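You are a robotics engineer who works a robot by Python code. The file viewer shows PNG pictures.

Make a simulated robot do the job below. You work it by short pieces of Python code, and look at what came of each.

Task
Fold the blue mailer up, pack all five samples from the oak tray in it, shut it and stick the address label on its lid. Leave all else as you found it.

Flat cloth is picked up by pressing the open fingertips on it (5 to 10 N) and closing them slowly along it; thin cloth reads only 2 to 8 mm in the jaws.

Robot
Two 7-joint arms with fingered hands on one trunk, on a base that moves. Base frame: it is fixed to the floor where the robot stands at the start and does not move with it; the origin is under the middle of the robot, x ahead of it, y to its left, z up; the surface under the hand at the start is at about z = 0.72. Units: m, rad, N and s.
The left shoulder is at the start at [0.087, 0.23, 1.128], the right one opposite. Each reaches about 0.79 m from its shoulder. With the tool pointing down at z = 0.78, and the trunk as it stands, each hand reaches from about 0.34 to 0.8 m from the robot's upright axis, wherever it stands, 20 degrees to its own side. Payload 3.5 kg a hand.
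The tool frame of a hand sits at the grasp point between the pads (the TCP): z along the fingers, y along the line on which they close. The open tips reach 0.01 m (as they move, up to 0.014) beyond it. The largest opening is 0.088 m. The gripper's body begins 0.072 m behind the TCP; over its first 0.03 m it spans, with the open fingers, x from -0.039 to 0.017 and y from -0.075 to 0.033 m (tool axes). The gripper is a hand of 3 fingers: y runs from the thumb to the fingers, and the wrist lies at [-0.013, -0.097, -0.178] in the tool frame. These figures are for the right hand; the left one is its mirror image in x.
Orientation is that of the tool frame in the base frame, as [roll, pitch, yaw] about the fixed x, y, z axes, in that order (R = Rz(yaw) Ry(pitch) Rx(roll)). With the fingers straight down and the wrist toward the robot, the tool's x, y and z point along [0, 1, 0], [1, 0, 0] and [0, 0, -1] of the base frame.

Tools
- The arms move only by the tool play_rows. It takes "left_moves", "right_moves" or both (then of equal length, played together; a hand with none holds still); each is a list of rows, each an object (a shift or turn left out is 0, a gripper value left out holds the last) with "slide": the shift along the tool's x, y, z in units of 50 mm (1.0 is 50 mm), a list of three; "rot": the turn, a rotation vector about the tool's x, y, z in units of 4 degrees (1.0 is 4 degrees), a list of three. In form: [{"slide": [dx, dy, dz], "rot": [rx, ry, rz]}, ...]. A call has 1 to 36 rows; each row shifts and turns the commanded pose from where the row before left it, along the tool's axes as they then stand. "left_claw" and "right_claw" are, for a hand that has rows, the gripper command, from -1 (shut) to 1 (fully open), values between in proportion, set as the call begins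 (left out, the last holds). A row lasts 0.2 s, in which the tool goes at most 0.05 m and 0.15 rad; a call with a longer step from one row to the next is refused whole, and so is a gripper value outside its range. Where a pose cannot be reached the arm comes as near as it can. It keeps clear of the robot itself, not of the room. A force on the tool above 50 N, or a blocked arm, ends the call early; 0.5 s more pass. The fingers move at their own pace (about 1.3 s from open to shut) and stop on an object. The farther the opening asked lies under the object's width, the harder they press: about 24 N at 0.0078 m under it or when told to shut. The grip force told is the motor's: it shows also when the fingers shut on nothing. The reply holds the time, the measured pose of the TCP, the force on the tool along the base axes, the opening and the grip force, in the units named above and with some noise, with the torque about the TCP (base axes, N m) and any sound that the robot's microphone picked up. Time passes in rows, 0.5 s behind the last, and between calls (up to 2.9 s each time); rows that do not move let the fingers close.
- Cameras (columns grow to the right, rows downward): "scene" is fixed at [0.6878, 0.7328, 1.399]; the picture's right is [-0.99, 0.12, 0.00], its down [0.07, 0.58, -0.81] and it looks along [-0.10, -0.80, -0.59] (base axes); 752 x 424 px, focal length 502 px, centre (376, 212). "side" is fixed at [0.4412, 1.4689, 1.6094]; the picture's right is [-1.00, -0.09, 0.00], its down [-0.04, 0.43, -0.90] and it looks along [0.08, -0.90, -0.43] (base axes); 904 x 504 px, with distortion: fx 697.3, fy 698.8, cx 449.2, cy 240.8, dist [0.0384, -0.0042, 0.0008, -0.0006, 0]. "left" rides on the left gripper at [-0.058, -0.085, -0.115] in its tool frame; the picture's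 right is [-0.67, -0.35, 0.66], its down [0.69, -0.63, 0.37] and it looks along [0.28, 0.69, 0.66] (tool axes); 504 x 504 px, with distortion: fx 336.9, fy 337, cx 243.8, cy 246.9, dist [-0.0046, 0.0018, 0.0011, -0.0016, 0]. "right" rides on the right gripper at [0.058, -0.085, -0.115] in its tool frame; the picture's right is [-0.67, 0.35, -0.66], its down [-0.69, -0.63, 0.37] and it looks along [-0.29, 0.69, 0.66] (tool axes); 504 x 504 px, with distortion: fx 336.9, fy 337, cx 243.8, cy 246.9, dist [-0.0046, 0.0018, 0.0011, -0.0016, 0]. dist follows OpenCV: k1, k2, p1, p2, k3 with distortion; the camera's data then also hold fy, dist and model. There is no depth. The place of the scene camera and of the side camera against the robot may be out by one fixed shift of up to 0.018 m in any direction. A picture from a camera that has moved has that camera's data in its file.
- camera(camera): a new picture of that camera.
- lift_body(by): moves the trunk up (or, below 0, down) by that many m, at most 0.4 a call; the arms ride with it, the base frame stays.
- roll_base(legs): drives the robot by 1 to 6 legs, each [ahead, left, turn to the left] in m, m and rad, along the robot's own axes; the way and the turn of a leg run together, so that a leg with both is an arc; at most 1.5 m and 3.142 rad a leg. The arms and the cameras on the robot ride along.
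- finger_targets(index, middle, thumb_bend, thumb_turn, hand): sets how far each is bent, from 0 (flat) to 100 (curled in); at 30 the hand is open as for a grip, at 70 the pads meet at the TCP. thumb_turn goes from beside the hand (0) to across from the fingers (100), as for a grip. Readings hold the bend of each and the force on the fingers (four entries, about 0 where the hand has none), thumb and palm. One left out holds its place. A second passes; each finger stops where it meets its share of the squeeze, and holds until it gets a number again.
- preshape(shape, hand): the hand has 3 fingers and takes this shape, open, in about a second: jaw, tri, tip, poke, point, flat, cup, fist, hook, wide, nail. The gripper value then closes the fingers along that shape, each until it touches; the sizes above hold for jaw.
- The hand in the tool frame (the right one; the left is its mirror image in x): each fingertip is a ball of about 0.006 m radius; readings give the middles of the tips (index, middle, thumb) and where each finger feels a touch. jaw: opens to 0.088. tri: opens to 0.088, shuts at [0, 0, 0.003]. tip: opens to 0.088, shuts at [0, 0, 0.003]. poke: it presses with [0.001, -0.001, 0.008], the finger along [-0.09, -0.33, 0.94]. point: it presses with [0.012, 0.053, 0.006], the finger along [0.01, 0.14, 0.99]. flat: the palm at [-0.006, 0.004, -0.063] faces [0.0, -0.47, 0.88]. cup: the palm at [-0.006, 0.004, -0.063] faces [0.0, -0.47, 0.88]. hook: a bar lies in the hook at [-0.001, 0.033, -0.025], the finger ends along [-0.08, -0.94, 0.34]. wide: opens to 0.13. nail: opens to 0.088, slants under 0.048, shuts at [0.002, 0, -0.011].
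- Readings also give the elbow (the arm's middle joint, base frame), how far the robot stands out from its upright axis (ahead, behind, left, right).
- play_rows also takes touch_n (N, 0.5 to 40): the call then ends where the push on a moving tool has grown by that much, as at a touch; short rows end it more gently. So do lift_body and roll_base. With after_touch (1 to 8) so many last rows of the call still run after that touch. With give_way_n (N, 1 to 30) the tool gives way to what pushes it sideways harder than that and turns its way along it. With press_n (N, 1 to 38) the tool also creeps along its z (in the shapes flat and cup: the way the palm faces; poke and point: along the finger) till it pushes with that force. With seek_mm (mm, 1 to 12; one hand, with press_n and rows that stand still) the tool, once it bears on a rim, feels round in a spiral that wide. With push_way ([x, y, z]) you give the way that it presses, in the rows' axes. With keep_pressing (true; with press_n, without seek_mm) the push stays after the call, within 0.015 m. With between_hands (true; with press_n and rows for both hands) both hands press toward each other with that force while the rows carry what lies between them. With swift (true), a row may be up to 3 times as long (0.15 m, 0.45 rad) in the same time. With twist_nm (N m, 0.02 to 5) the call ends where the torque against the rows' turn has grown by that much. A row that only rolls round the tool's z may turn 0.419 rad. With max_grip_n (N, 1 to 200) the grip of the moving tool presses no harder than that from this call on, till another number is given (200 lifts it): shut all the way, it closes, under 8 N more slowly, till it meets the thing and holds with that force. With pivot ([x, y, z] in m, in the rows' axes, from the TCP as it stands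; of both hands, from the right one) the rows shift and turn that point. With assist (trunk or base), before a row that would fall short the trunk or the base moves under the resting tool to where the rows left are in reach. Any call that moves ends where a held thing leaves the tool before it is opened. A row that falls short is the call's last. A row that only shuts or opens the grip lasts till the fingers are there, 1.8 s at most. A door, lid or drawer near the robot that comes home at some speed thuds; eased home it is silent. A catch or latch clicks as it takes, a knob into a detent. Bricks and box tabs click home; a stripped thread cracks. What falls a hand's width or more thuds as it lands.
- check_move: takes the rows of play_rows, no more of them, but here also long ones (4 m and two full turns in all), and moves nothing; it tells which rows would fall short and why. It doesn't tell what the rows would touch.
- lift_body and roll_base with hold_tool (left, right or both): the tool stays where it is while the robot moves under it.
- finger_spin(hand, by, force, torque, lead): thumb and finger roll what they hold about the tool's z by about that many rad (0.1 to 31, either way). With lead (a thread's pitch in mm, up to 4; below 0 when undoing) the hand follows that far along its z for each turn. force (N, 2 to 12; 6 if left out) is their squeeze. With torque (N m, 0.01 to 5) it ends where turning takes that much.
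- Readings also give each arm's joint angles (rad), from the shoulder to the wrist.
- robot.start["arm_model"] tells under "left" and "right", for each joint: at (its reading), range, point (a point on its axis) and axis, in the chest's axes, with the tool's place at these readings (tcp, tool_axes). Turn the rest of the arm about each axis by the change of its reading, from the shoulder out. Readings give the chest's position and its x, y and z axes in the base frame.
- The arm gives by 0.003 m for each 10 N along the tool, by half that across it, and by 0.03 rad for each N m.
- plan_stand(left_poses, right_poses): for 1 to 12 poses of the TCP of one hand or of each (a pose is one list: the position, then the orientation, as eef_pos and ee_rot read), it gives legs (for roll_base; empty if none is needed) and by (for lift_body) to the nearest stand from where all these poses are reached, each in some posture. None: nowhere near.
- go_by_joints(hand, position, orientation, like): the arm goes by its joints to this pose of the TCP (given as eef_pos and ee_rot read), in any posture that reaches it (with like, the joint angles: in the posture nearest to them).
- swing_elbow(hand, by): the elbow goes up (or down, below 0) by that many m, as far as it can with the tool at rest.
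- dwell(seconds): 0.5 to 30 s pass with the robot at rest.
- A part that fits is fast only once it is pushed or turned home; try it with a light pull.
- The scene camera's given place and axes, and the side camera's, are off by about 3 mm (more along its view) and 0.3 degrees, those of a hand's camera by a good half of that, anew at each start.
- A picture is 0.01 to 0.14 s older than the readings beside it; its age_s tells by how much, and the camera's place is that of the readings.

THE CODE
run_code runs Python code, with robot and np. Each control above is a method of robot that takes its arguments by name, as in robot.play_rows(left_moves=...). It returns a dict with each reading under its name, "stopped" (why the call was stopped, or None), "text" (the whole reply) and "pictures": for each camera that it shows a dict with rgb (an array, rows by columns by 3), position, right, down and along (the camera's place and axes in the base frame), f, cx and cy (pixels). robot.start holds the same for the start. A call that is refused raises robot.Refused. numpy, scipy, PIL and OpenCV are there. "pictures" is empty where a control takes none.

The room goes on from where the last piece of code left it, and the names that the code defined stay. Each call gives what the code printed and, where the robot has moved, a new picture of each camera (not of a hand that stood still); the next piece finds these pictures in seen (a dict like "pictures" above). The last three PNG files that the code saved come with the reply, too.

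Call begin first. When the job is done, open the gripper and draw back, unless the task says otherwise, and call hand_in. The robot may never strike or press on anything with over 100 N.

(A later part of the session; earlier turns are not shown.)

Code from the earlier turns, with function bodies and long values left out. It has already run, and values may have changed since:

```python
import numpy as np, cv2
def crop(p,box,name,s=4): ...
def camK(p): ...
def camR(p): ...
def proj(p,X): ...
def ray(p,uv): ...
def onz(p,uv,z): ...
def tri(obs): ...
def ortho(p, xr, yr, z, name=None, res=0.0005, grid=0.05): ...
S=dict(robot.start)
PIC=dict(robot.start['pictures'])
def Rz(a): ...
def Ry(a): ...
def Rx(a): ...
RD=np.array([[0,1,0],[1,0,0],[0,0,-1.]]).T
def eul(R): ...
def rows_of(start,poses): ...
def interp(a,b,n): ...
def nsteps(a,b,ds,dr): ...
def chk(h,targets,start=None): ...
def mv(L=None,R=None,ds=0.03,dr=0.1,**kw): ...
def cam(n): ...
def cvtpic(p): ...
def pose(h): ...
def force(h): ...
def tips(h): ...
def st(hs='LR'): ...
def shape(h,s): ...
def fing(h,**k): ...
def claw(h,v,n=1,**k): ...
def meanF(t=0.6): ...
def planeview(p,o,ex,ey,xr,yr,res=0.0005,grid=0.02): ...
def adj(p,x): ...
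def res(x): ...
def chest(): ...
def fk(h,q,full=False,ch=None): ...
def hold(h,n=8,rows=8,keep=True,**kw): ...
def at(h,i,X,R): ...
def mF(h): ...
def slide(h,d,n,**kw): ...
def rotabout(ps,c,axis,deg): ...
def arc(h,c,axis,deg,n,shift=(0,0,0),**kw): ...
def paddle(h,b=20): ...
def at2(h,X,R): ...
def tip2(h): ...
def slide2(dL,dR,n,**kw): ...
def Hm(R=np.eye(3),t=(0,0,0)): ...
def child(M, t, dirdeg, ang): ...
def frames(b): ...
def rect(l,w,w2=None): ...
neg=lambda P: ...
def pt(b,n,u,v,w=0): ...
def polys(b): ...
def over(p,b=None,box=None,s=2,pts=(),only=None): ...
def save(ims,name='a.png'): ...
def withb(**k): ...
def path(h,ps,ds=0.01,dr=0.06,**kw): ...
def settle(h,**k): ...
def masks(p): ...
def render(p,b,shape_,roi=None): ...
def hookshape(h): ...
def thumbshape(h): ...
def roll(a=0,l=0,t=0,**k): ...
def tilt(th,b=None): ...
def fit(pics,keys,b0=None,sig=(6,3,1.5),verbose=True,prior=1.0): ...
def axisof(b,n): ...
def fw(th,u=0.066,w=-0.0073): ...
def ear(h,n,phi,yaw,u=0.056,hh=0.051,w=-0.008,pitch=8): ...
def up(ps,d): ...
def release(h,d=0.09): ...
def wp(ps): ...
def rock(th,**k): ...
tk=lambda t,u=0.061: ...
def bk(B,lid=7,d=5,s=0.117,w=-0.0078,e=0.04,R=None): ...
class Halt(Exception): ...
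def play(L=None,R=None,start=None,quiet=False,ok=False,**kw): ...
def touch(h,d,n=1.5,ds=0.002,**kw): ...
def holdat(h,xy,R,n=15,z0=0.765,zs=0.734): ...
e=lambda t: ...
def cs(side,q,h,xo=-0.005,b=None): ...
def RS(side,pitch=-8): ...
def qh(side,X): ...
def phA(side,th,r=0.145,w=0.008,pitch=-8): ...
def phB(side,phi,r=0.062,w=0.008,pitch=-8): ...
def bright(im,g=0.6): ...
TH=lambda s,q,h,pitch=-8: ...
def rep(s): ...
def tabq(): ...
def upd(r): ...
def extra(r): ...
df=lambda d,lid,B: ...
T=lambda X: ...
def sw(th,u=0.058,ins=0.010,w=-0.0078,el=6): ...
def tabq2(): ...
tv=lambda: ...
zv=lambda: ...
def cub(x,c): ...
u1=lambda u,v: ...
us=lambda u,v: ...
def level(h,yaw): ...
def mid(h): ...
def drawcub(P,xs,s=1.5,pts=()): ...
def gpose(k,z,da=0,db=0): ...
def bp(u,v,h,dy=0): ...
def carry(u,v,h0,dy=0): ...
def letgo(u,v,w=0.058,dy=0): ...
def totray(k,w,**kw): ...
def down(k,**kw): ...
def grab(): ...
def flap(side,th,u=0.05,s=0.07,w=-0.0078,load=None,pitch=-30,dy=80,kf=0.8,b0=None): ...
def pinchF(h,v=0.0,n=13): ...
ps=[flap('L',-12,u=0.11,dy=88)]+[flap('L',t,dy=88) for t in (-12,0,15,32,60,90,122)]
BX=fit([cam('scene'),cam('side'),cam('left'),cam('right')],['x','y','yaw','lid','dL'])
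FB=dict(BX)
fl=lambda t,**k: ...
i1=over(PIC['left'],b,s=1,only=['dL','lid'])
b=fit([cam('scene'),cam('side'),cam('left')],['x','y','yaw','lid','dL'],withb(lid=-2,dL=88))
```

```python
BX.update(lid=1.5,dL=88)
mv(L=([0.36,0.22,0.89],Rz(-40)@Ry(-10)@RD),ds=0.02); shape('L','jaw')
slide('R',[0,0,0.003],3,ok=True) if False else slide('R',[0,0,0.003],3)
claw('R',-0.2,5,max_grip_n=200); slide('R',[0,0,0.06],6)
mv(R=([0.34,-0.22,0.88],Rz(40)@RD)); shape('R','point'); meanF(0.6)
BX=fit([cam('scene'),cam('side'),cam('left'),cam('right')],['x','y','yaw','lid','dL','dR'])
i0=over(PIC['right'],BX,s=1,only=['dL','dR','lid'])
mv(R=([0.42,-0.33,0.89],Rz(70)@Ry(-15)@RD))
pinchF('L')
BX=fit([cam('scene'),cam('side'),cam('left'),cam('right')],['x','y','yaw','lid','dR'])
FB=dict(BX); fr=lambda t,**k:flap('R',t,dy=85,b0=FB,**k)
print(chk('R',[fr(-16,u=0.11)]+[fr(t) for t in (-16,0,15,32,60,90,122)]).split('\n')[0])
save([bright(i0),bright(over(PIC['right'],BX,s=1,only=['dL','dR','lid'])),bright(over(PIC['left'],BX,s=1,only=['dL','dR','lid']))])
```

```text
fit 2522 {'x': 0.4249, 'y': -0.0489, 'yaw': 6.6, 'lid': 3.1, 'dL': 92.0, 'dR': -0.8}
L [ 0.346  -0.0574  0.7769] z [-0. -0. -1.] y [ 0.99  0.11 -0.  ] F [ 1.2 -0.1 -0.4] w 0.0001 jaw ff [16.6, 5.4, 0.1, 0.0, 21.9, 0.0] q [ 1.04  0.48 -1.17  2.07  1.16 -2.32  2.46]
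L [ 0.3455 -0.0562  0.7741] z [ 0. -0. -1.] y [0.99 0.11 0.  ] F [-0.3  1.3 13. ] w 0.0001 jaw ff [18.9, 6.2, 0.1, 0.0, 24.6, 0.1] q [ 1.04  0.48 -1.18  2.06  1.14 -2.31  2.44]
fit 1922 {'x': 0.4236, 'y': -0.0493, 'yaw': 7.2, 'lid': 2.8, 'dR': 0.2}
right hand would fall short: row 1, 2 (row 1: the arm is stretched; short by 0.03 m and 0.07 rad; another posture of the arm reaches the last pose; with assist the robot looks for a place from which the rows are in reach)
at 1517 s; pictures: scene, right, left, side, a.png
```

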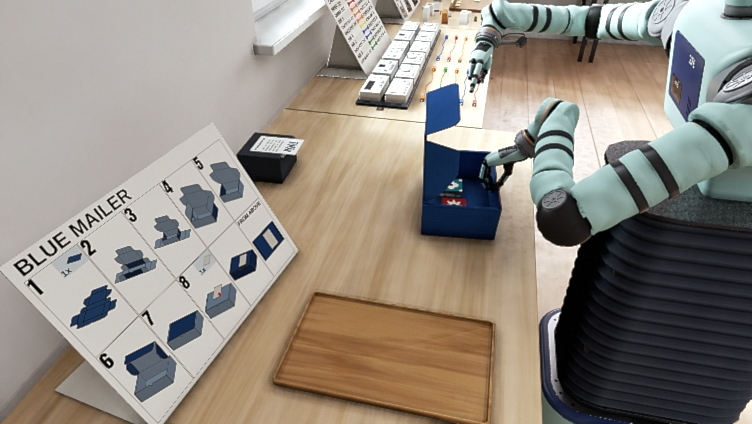

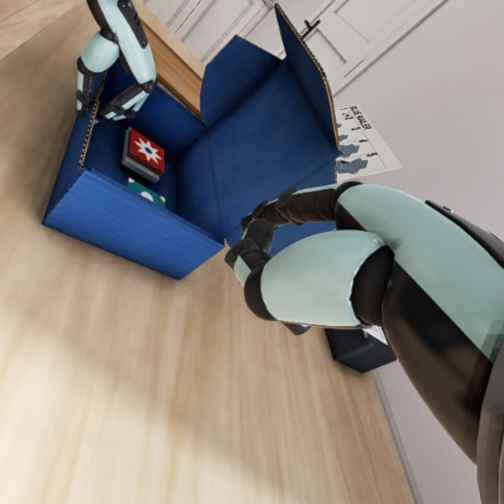

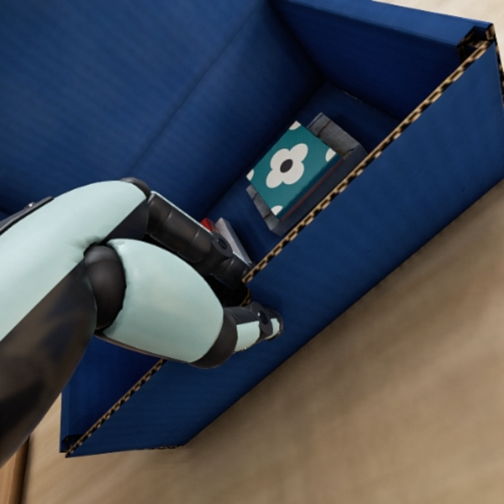

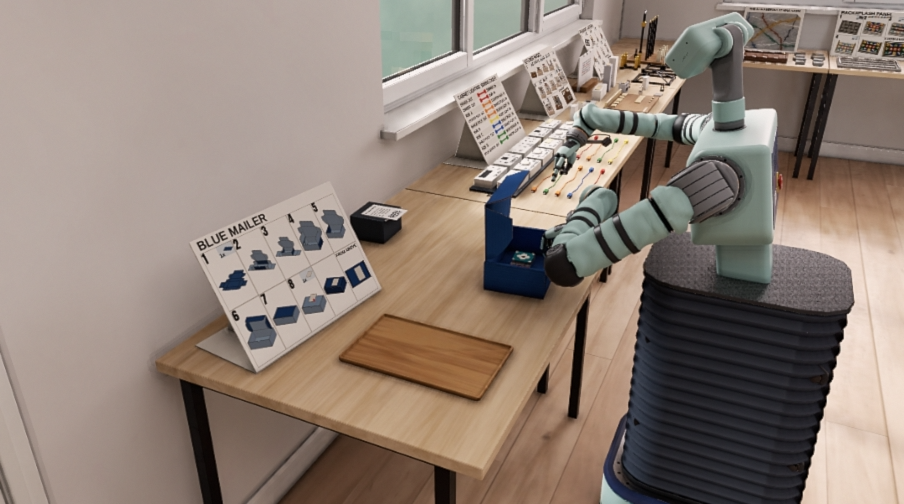

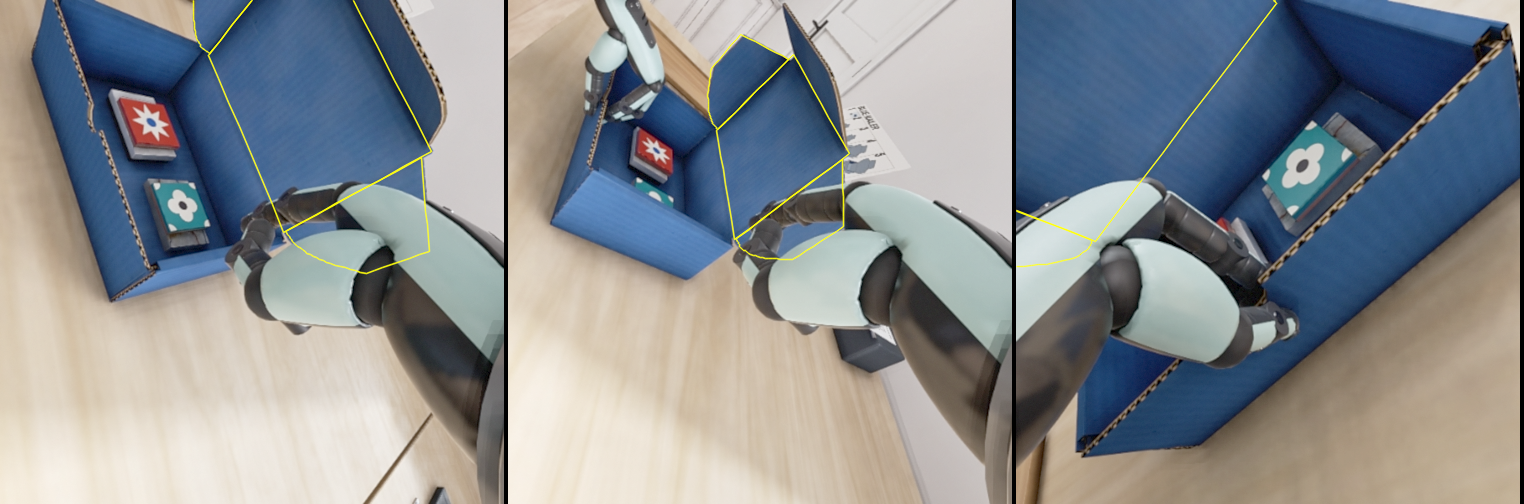

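```python
for dy,pi_ in ((85,-15),(78,-20),(75,-15),(70,-25)):
    f=lambda t,**k:flap('R',t,dy=dy,pitch=pi_,b0=FB,**k)
    print(dy,pi_,chk('R',[f(0,u=0.10,w=0.03),f(-4,u=0.095),f(-8,u=0.055)]+[f(t) for t in (0,15,32,60,90,122)]).split('\n')[0][:150])
```

```text
85 -15 every row is in reach
78 -20 every row is in reach
75 -15 every row is in reach
70 -25 every row is in reach
at 1517 s; pictures: scene, side
```

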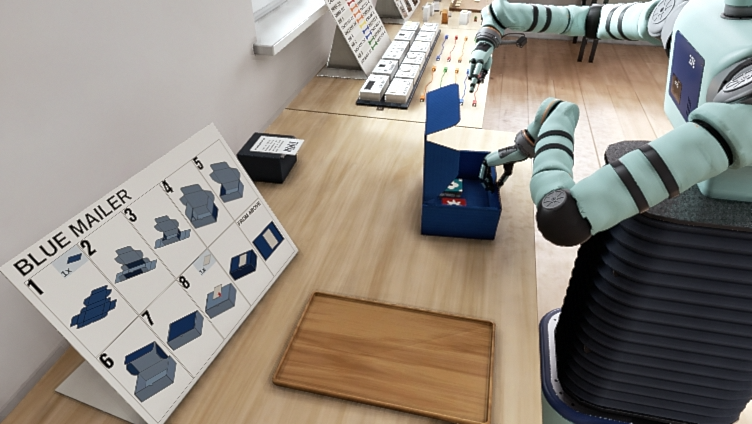

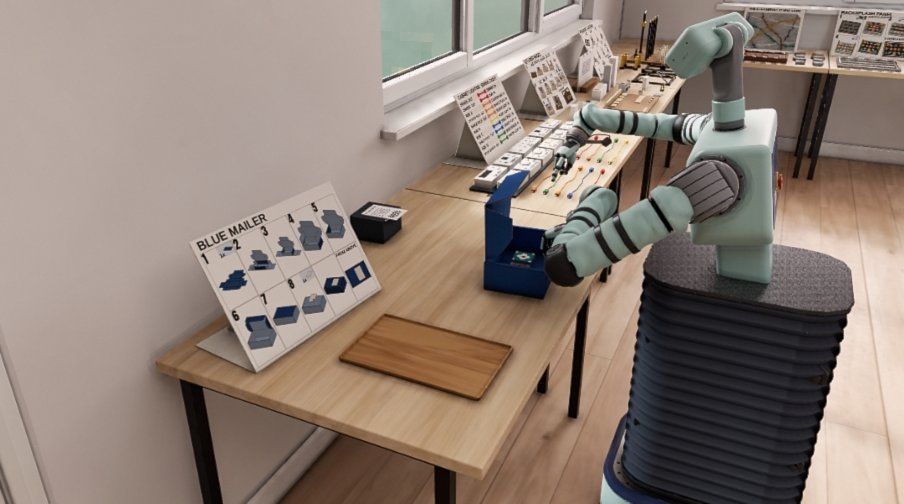

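```python
fr=lambda t,**k:flap('R',t,dy=80,pitch=-21,b0=FB,**k)
path('R',[fr(0,u=0.10,w=0.03)],ds=0.02,dr=0.08); path('R',[fr(-6,u=0.095),fr(-10,u=0.052)],ds=0.008,touch_n=3)
path('R',[fr(t) for t in (0,8,16,24,32,39,46,53,60)],ds=0.005,touch_n=6); meanF(0.5); print(mF('R'),S['right_finger forces'])
b=fit([cam('scene'),cam('side'),cam('right')],['lid','dR'],withb(lid=12,dR=60)); i0=over(PIC['right'],b,s=1,only=['dR','lid'])
path('R',[fr(t) for t in (68,76,84,92,100,107,114,119)],ds=0.005,touch_n=6); meanF(1.0); print(mF('R'),S['right_finger forces'])
i1=cam('right')['rgb']
path('R',[fr(t,load=max(0,(t-88)/33)) for t in (114,107,100,92,84,74)],ds=0.005); slide('R',[0,-0.03,0],5); meanF(1.0)
b=fit([cam('scene'),cam('side'),cam('right')],['x','y','yaw','lid','dR'],withb(lid=2,dR=88))
save([bright(i0),bright(i1),bright(over(PIC['right'],b,s=1,only=['dR','lid']))])
```

```text
[ 1.5271 -1.8325  0.68  ] [2.8, 0.0, 0.0, 0.0, 0.0, 0.1]
fit 1302 {'lid': 14.7, 'dR': 54.0}
[-1.1395 -2.5429  0.06  ] [2.7, 0.1, 0.1, 0.0, 0.0, 0.0]
fit 818 {'x': 0.4214, 'y': -0.0492, 'yaw': 6.0, 'lid': 3.8, 'dR': 61.9}
at 1538 s; pictures: scene, right, side, a.png
```

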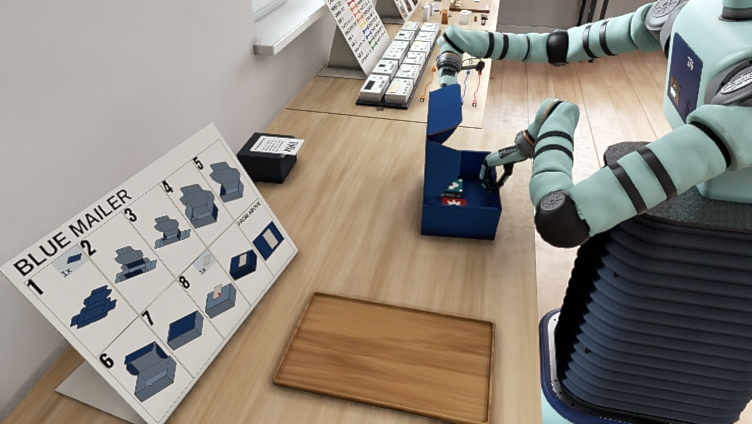

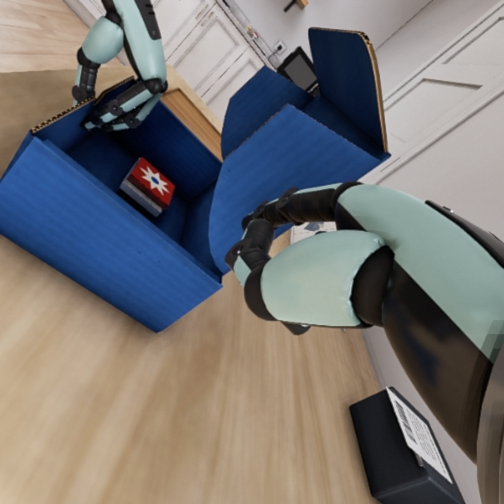

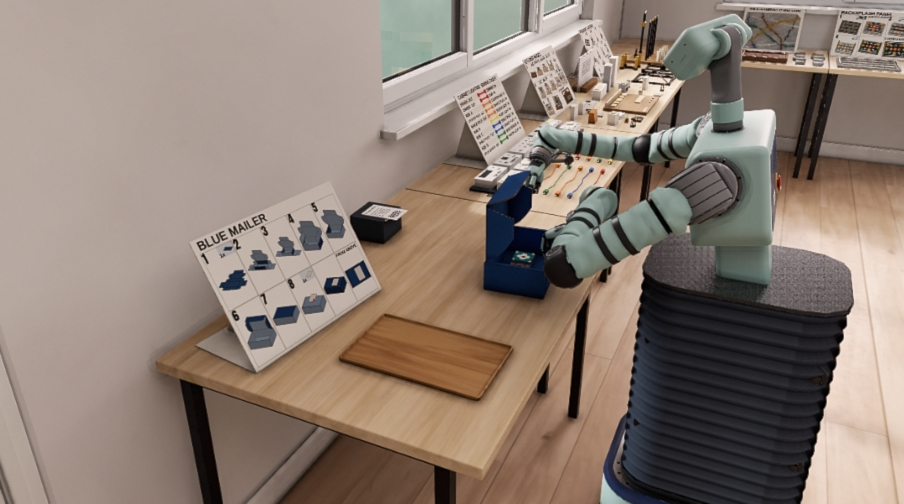

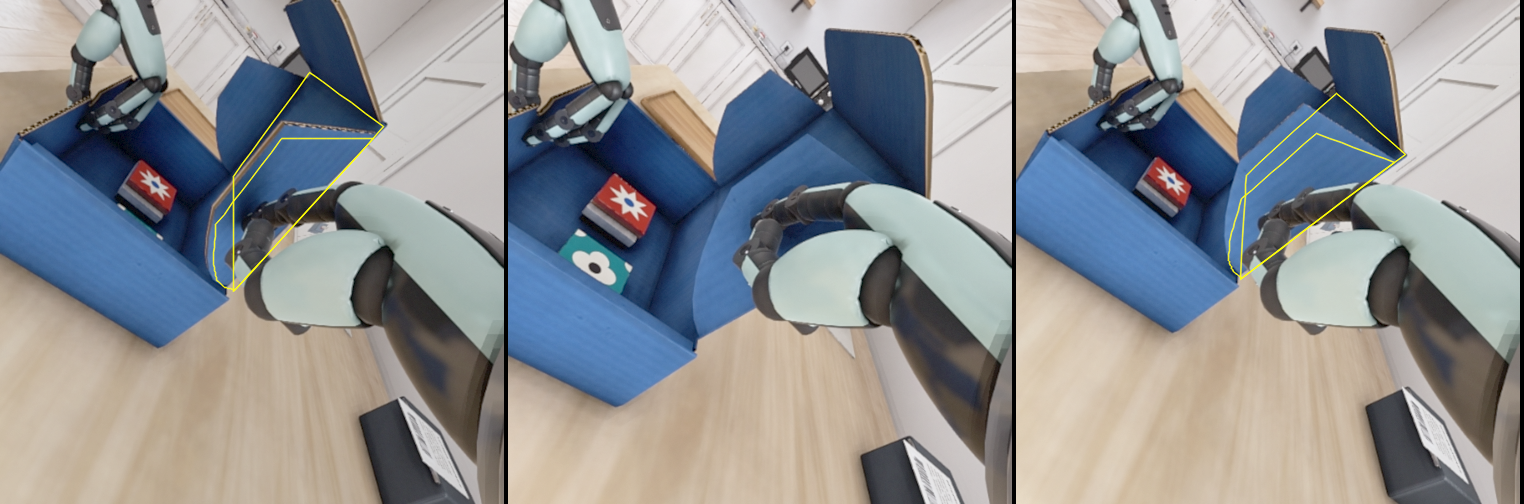

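```python
BX.update(lid=3.8,dR=88,dL=90)
P=PIC['right']
for a in (75,80,85,90,95): print(a,proj(P,pt(withb(dR=a),'dR',0.068,0.118)).round(1))
mv(R=([0.37,-0.30,0.90],Rz(55)@Ry(-20)@RD),ds=0.02)
mv(R=([0.33,-0.205,0.90],Rz(25)@Ry(-20)@RD),ds=0.02); meanF(0.5)
b=fit([cam('scene'),cam('side'),cam('right')],['x','y','yaw','lid','tuck'])
save([bright(over(PIC['right'],None,s=1.6)),bright(over(PIC['right'],b,s=1.6,only=['dR','dL','R1','L1']))])
```

```text
75 [[294.5 124.8]]
80 [[291.6 120.3]]
85 [[289.3 116.7]]
90 [[287.7 113.9]]
95 [[286.6 111.8]]
  >> right hand out of reach, approached as far as the arm can: row 5 (row 5: joint 4 at its end (1 is at the shoulder); short by 0.017 m and 0.087 rad)
R [ 0.3425 -0.2384  0.8992] z [ 0.28  0.2  -0.94] y [0.77 0.55 0.34] F [-0.  -0.2 -0.9] w 0.0002 point ff [0.0, 0.0, 0.0, 0.0, 0.0, 0.0] q [ 0.37  0.92 -0.18  2.51  1.14 -1.37  0.79]
Traceback (most recent call last):
  File "code137", line 5, in <module>
    mv(R=([0.33,-0.205,0.90],Rz(25)@Ry(-20)@RD),ds=0.02); meanF(0.5)
    ~~^^^^^^^^^^^^^^^^^^^^^^^^^^^^^^^^^^^^^^^^^^^^^^^^^^
  File "code4", line 27, in mv
    return play(**{h:interp(pose(h),t,n) for h,t in T.items()},**kw)
  File "code59", line 16, in play
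    if not ok: st(''.join(h for h,ps in (('L',L),('R',R)) if ps is not None)); raise Halt('halted')
                                                                               ^^^^^^^^^^^^^^^^^^^^
Halt: halted
at 1541 s; pictures: scene, right, side
```

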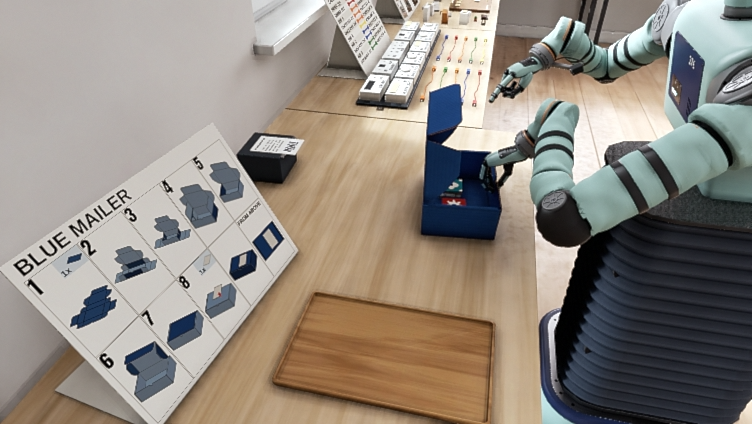

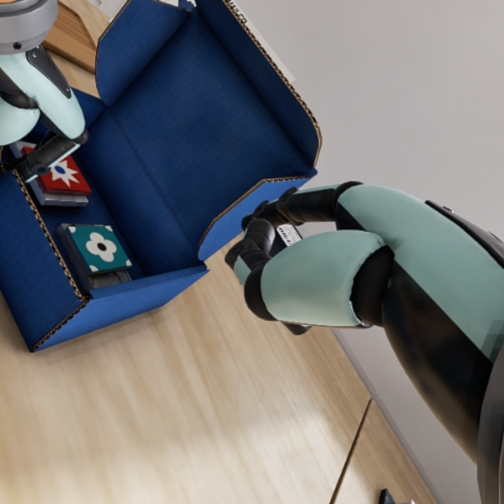

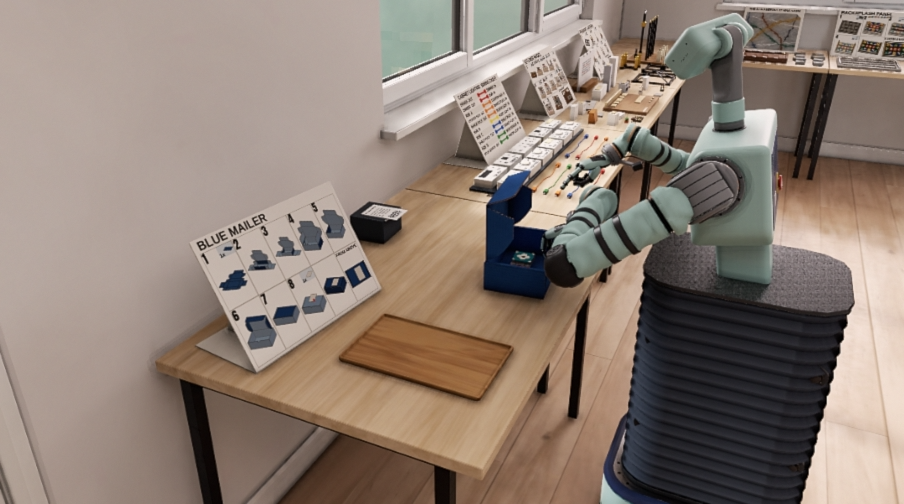

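```python
b=fit([cam('scene'),cam('side'),cam('right')],['x','y','yaw','lid','tuck','dL'])
P=PIC['right']
for a in (75,80,85,90,95): print(a,proj(P,pt(dict(b,dR=a),'dR',0.068,0.118)).round(1),proj(P,pt(dict(b,dR=a),'dR',0.068,0.063)).round(1))
bx=(80,0,340,300)
save([bright(over(P,None,bx,s=3)),bright(over(P,b,bx,s=3,only=['dR','dL','R1','L1']))])
```

```text
fit 1173 {'x': 0.4218, 'y': -0.0491, 'yaw': 7.1, 'lid': 3.1, 'tuck': 70.6, 'dL': 96.5}
75 [[278.9 205.1]] [[228.  244.9]]
80 [[274.2 199.1]] [[223.6 239.3]]
85 [[269.7 192.9]] [[219.5 233.6]]
90 [[265.4 186.8]] [[215.6 227.8]]
95 [[261.3 180.8]] [[212.1 222.1]]
at 1541 s; pictures: a.png
```

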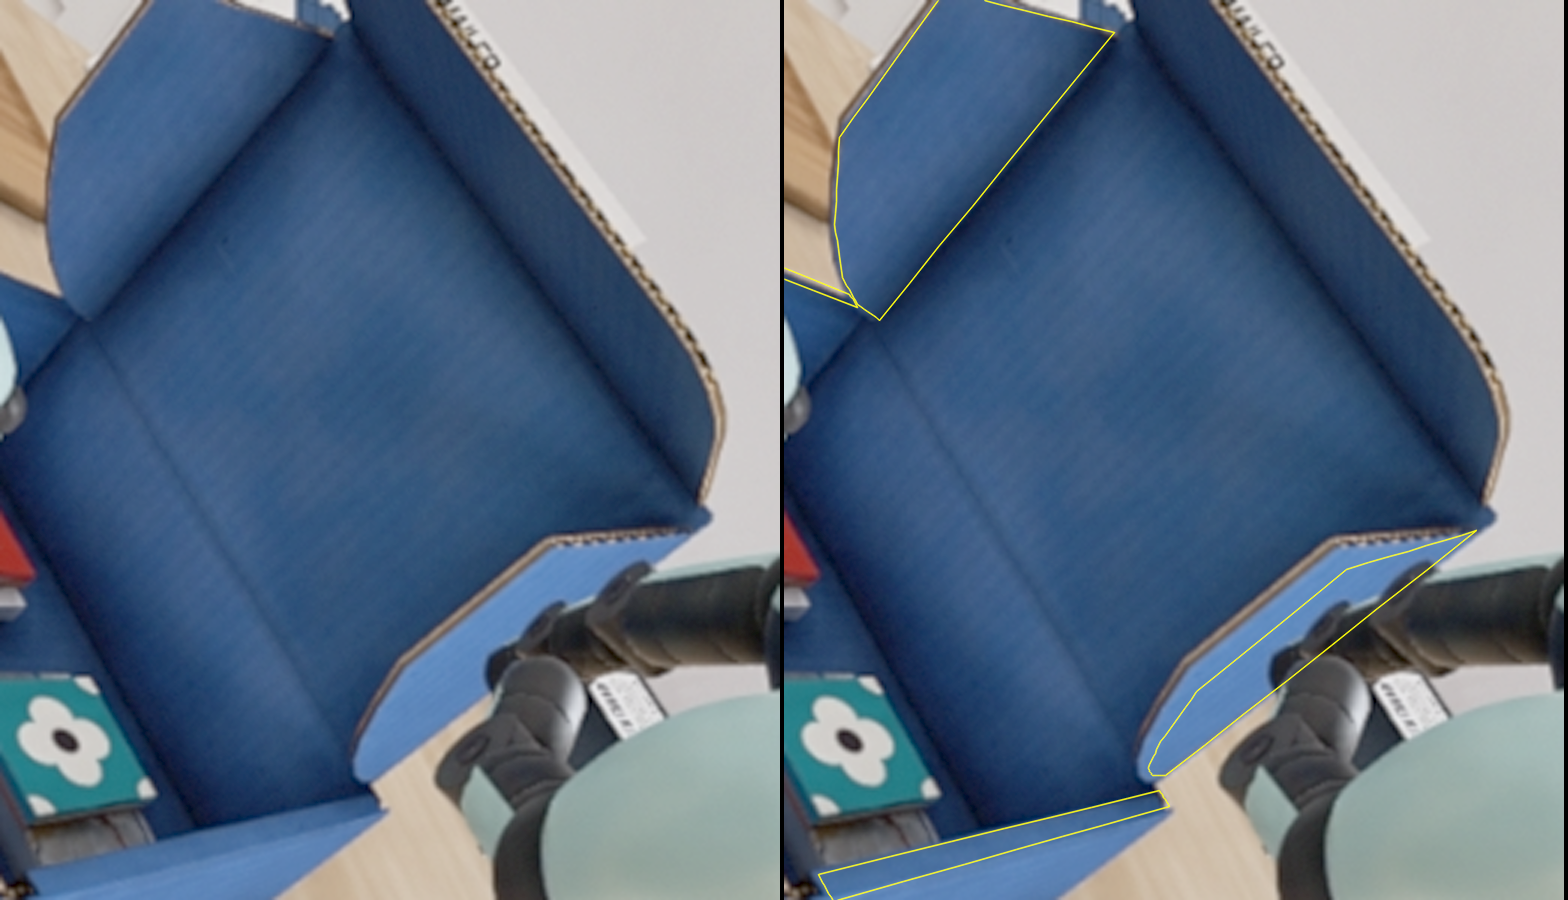

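```python
BX.update(x=0.4225,y=-0.049,yaw=7.1,lid=3.1,tuck=70,dL=93,dR=95)
mv(R=([0.42,-0.30,0.92],Rz(65)@RD),ds=0.02); shape('R','poke'); meanF(0.6); print(S['right_fingertips'])
def lidp(ph,s,v,w=-0.0078,dy=82,pitch=0,b0=None):
    "ph = lid's tilt from upright"
    b0=b0 or BX; bb=dict(b0,lid=ph+90-b0['B'])
    return at('R',0,pt(bb,'lid',s,v,w),Rz(b0['yaw']+dy)@Ry(pitch)@RD)
def lph(b): return b['lid']+b['B']-90
print(lph(BX))
w=[lidp(0,0.125,-0.19,w=-0.0),lidp(0,0.125,-0.17,w=-0.022),lidp(0,0.125,-0.05,w=-0.022),lidp(0,0.125,-0.04)]+[lidp(t,0.125,-0.04+t*0.0007) for t in (7,14,21,28)]
print(chk('R',w+[lidp(52,0.065,-0.015),lidp(90,0.12,0)]).split('\n')[0])
path('R',w[:3],ds=0.015,dr=0.08); path('R',w[3:],ds=0.005,touch_n=5); meanF(0.6); print(mF('R'),S['right_finger forces'])
b=fit([cam('scene'),cam('side'),cam('right')],['x','y','yaw','lid','tuck'],withb(lid=31))
save([bright(over(PIC['right'],b,s=1.2,only=['lid','tuck'])),over(PIC['scene'],b,(380,70,560,260),3,only=['lid','tuck','dL'])])
```

```text
[[0.0019, 0.0004, 0.0033], [-0.0064, -0.0031, -0.0388], [0.0051, -0.0029, -0.0342]]
0.09999999999999432
every row is in reach
[ 2.1602 -1.1384  1.24  ] [2.1, 0.0, 0.0, 0.1, 0.0, 0.0]
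fit 797 {'x': 0.4262, 'y': -0.047, 'yaw': 6.3, 'lid': 30.7, 'tuck': 59.4}
at 1555 s; pictures: scene, right, side, a.png
```

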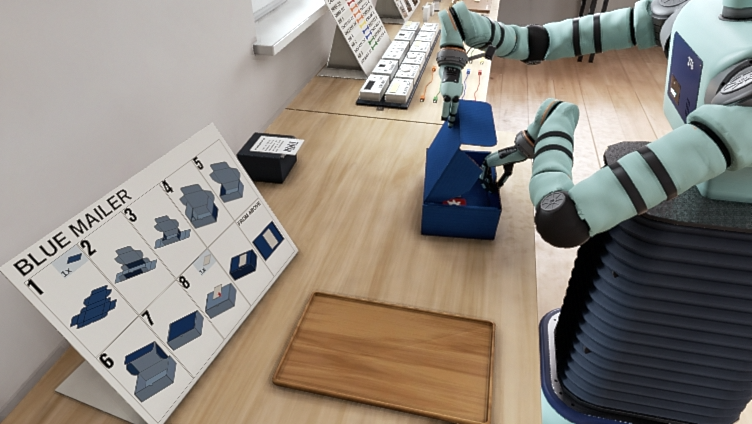

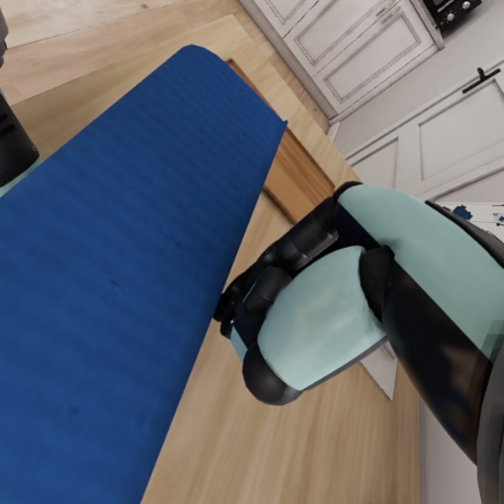

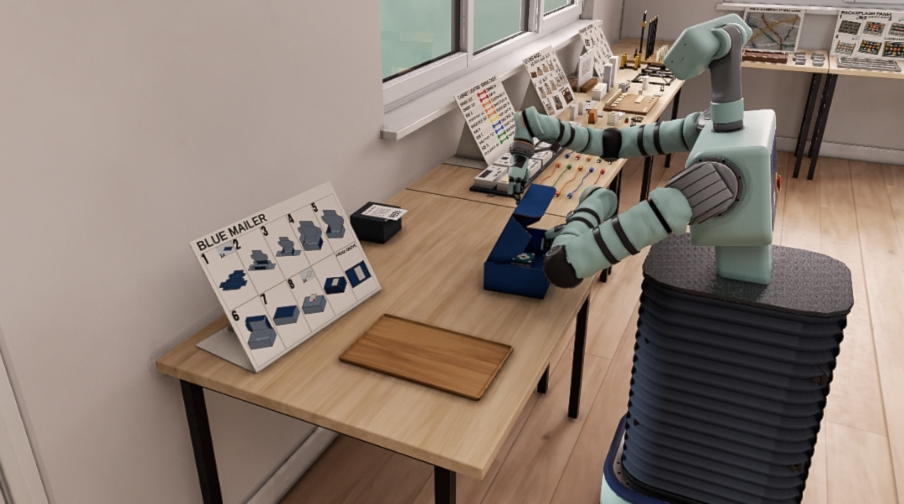

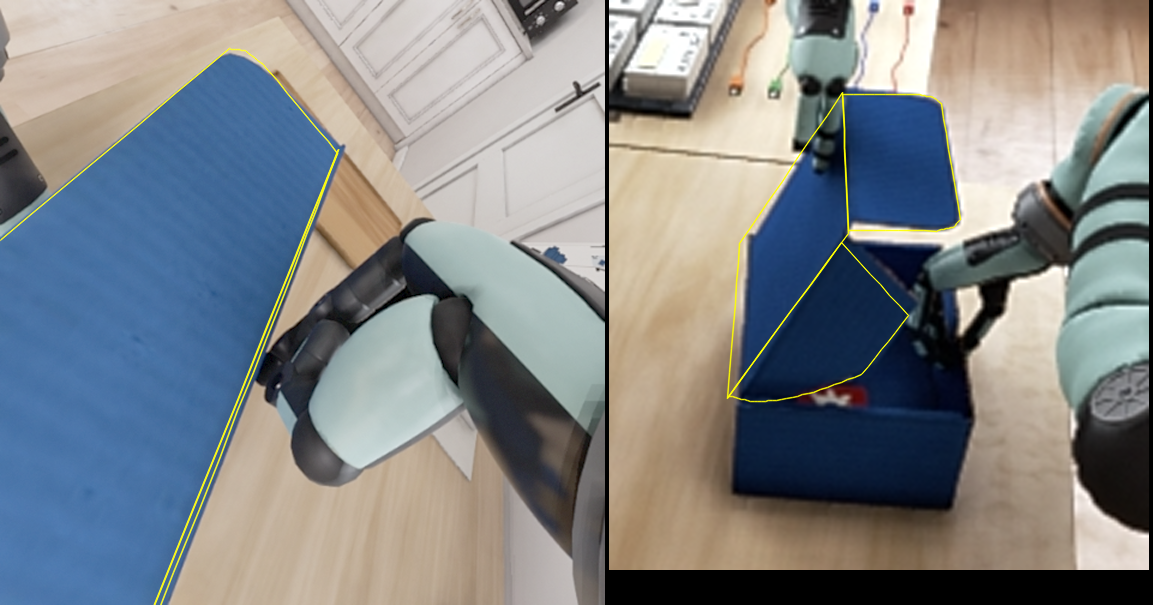

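```python
b=fit([cam('scene'),cam('side'),cam('right')],['B','lid','tuck'],withb(B=90,lid=28))
slide('L',[0,0,0.002],3); claw('L',-0.4,5,max_grip_n=200)
p,R=pose('L'); y0=BX['yaw']
w=[(p+[0,0,0.018],Rz(y0-5)@Ry(-10)@RD),(p+[-0.003,0,0.04],Rz(y0-12)@Ry(-20)@RD),(p+[-0.04,0.03,0.045],Rz(y0-40)@Ry(-22)@RD),(p+[-0.07,0.09,0.07],Rz(-50)@Ry(-22)@RD)]
print(chk('L',w).split('\n')[0])
path('L',w,ds=0.008,dr=0.06,touch_n=4); shape('L','point'); meanF(0.6); print(mF('R'))
b=fit([cam('scene'),cam('side'),cam('right'),cam('left')],['x','y','yaw','B','lid','tuck'],b)
save([bright(over(PIC['left'],b,s=1.2,only=['lid','tuck','F'])),over(PIC['scene'],b,(380,70,560,260),3,only=['lid','tuck','dL','F'])])
```

```text
fit 523 {'B': 87.3, 'lid': 28.5, 'tuck': 62.7}
left hand would fall short: row 4 (row 4: joint 4 at its end (1 is at the shoulder); short by 0.057 m and 0.244 rad; another posture of the arm reaches the last pose; with assist the robot looks for a place from which the rows are in reach)
  >> left hand out of reach, approached as far as the arm can: row 22 (row 22: joint 4 at its end (1 is at the shoulder); short by 0.007 m and 0.035 rad)
L [0.2907 0.0013 0.8292] z [ 0.28 -0.24 -0.93] y [ 0.71 -0.6   0.37] F [-0.3  0.4 -1.2] w 0.0258 jaw ff [0.0, 0.0, 0.0, 0.1, 0.0, 0.0] q [-0.03 -0.14 -0.2   2.52  0.88 -1.71  0.  ]
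Traceback (most recent call last):
  File "code140", line 6, in <module>
    path('L',w,ds=0.008,dr=0.06,touch_n=4); shape('L','point'); meanF(0.6); print(mF('R'))
    ~~~~^^^^^^^^^^^^^^^^^^^^^^^^^^^^^^^^^^
  File "code27", line 7, in path
    return play(**{h:out},**kw)
  File "code59", line 16, in play
    if not ok: st(''.join(h for h,ps in (('L',L),('R',R)) if ps is not None)); raise Halt('halted')
                                                                               ^^^^^^^^^^^^^^^^^^^^
Halt: halted
at 1565 s; pictures: scene, left, side
```

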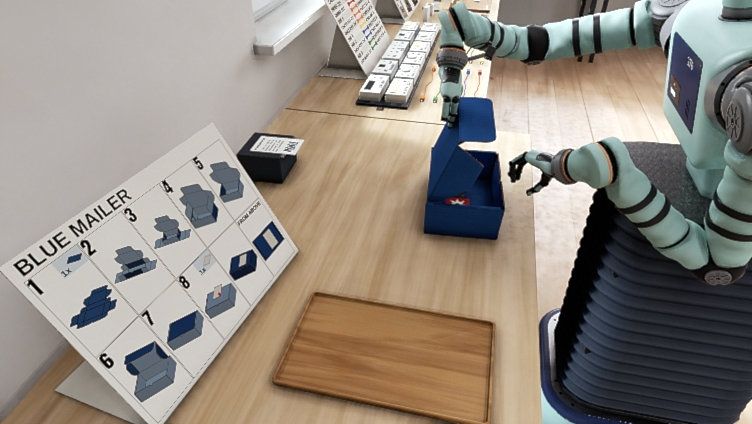

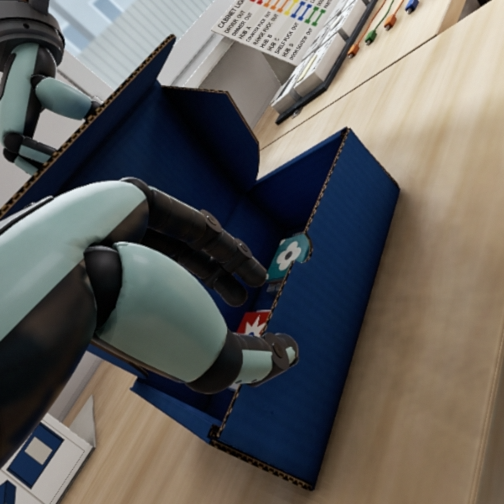

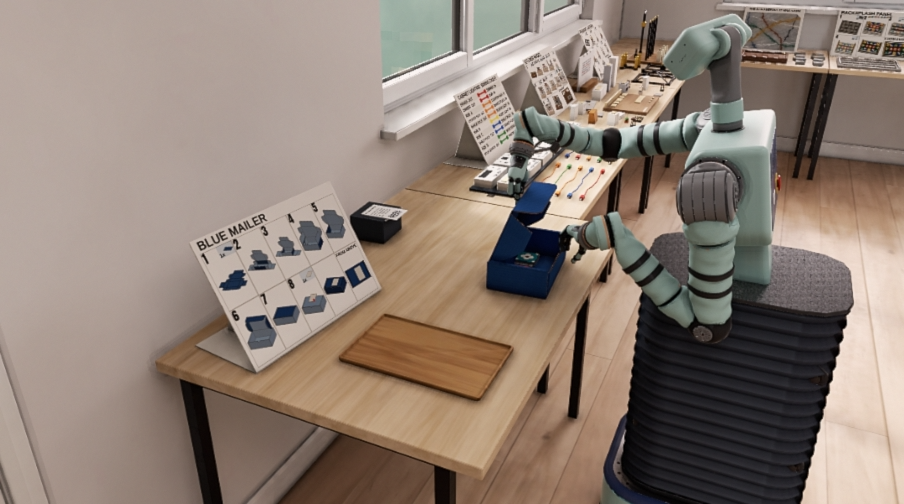

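```python
roll(-0.085,0.02,hold_tool='right'); st()
mv(L=([0.235,-0.02,0.85],Rz(-42)@Ry(-22)@RD),ds=0.02)
shape('L','point'); meanF(0.6); print(mF('R'))
b=fit([cam('scene'),cam('side'),cam('right'),cam('left')],['x','y','yaw','B','F','lid','tuck'],dict(b,x=0.417,B=89,lid=25))
save([bright(over(PIC['left'],b,s=1.4,only=['lid','tuck','F','dR'])),over(PIC['scene'],b,(380,70,560,260),3,only=['lid','tuck','dL','F'])])
```

```text
robot [-0.167  -0.0543] -0.0
L [0.2074 0.0216 0.8285] z [ 0.28 -0.24 -0.93] y [ 0.71 -0.6   0.37] F [ 0.5  0.5 -0.6] w 0.0258 jaw ff [0.0, 0.0, 0.0, 0.1, 0.1, 0.0] q [-0.03 -0.14 -0.2   2.52  0.88 -1.71  0.  ]
R [ 0.4593 -0.0647  0.9155] z [-0. -0. -1.] y [ 0.01  1.   -0.  ] F [0.8 0.3 0.2] w 0.0002 poke ff [0.8, 0.0, 0.0, 0.0, 0.1, 0.1] q [ 1.48  0.39 -0.64  0.88  2.01 -1.73 -0.39]
[ 0.4187 -0.3387  0.28  ]
fit 1248 {'x': 0.4169, 'y': -0.0526, 'yaw': 4.9, 'B': 94.6, 'F': 87.2, 'lid': 14.0, 'tuck': 70.7}
at 1572 s; pictures: scene, left, side, a.png
```

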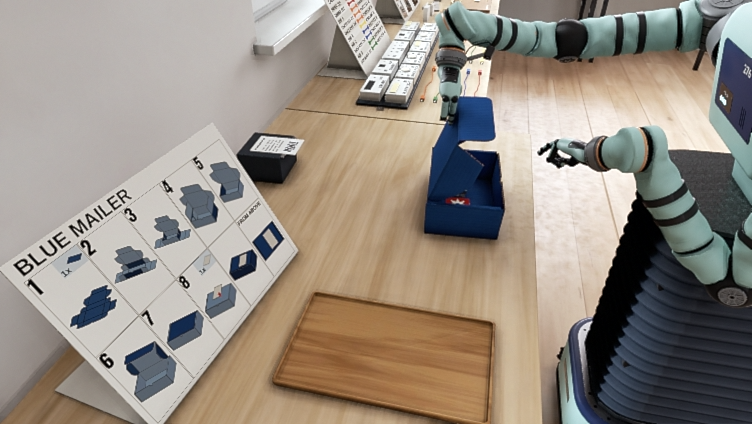

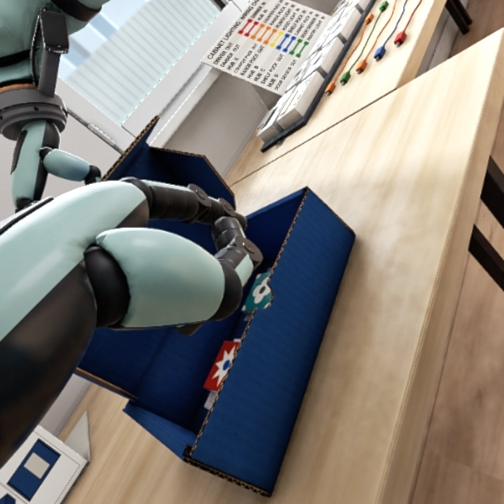

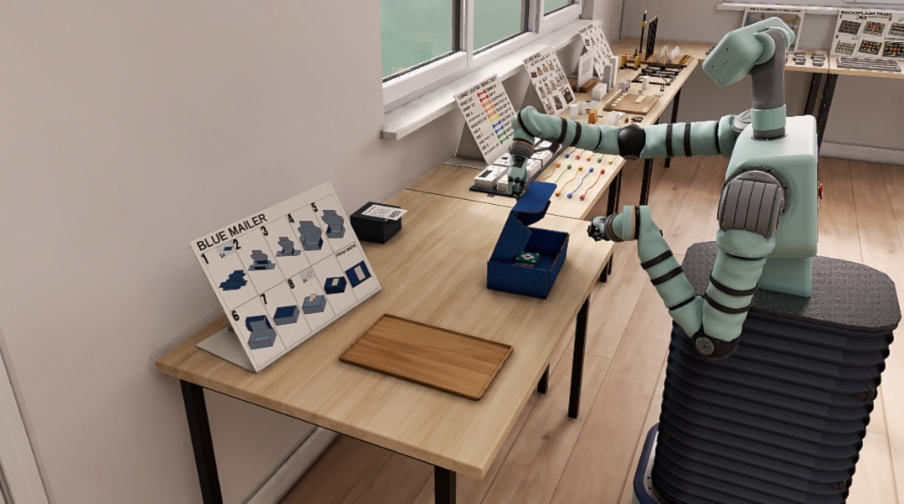

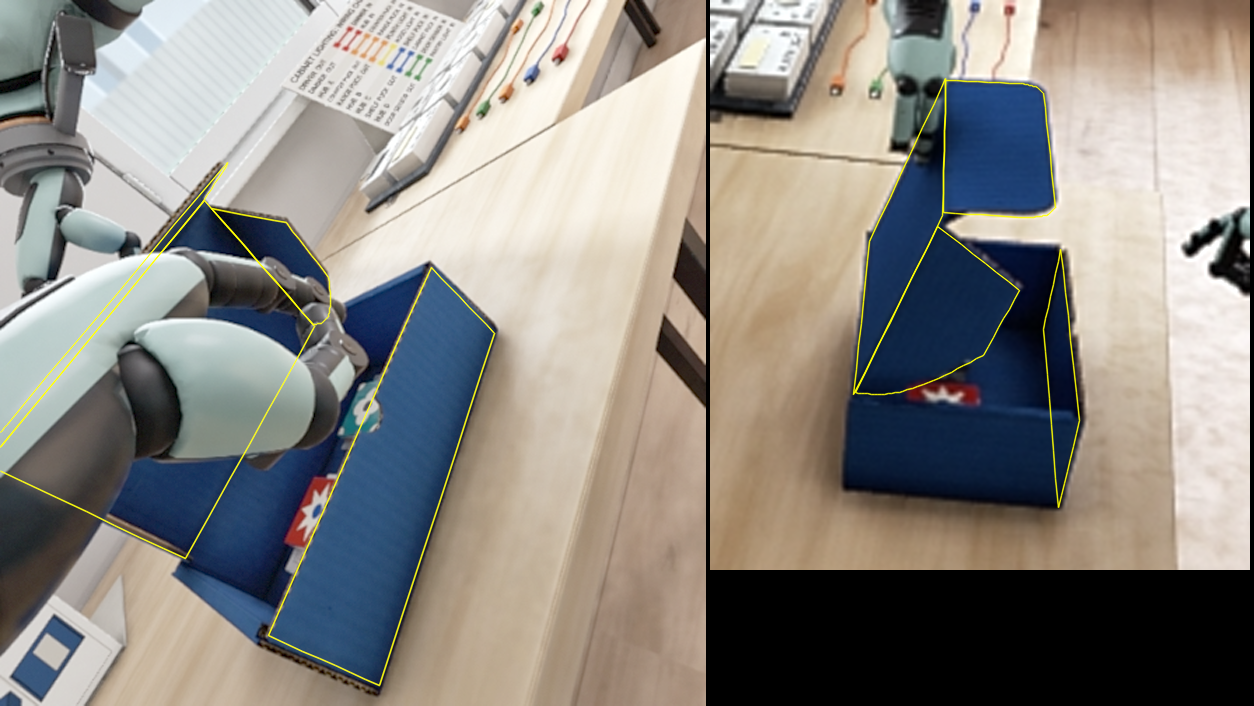

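```python
pics=[PIC[k] for k in ('scene','side','right','left')]
b1=fit(pics,['x','y','yaw','F','lid','tuck','pitch'],dict(b,x=0.413,B=90,lid=19))
b=fit(pics,['x','y','yaw','F','lid','tuck'],dict(b,x=0.413,B=90,lid=19))
BX=dict(b)
RG=Rz(-40)@Ry(-24)@RD
Lp=lambda X,R=None:at('L',0,X,RG if R is None else R)
path('L',[Lp(pt(BX,'F',0.045,0.0,-0.03)),Lp(pt(BX,'F',0.043,0.0,-0.009))],ds=0.008,touch_n=3)
print(tips('L')[0], (np.linalg.inv(frames(BX)['lid'])@np.r_[tips('R')[0],1]).round(4))
w=[lidp(t,np.interp(t,[20,50],[0.125,0.085]),-0.015) for t in (24,30,36,42,48)]
print(chk('R',w).split('\n')[0])
path('R',w,ds=0.004,touch_n=6); meanF(0.6); print(mF('R'),mF('L'),S['right_finger forces'],S['left_finger forces'])
b=fit([cam('scene'),cam('side'),cam('right'),cam('left')],['x','y','yaw','lid','tuck'],withb(lid=48))
save([bright(over(PIC['left'],b,s=1,only=['lid','tuck','F','dR'])),bright(over(PIC['right'],b,s=1,only=['lid','tuck','F','dR'])),over(PIC['scene'],b,(380,70,560,260),2.6,only=['lid','tuck','dL','F'])])
```

```text
fit 1227 {'x': 0.4151, 'y': -0.0526, 'yaw': 5.0, 'F': 89.4, 'lid': 19.4, 'tuck': 69.2, 'pitch': -0.6}
fit 1248 {'x': 0.4134, 'y': -0.0525, 'yaw': 4.9, 'F': 90.0, 'lid': 19.6, 'tuck': 68.9}
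[ 0.3265 -0.0589  0.7645] [ 0.1236 -0.0223 -0.0056  1.    ]
every row is in reach
[ 1.1118 -0.6429  2.26  ] [-2.0727  0.182  -0.25  ] [2.5, 0.0, 0.0, 0.1, 0.1, 0.0] [2.1, 0.0, 0.0, 0.1, 0.1, 0.1]
fit 1127 {'x': 0.4132, 'y': -0.0525, 'yaw': 5.5, 'lid': 47.6, 'tuck': 67.7}
at 1582 s; pictures: scene, right, left, side, a.png
```

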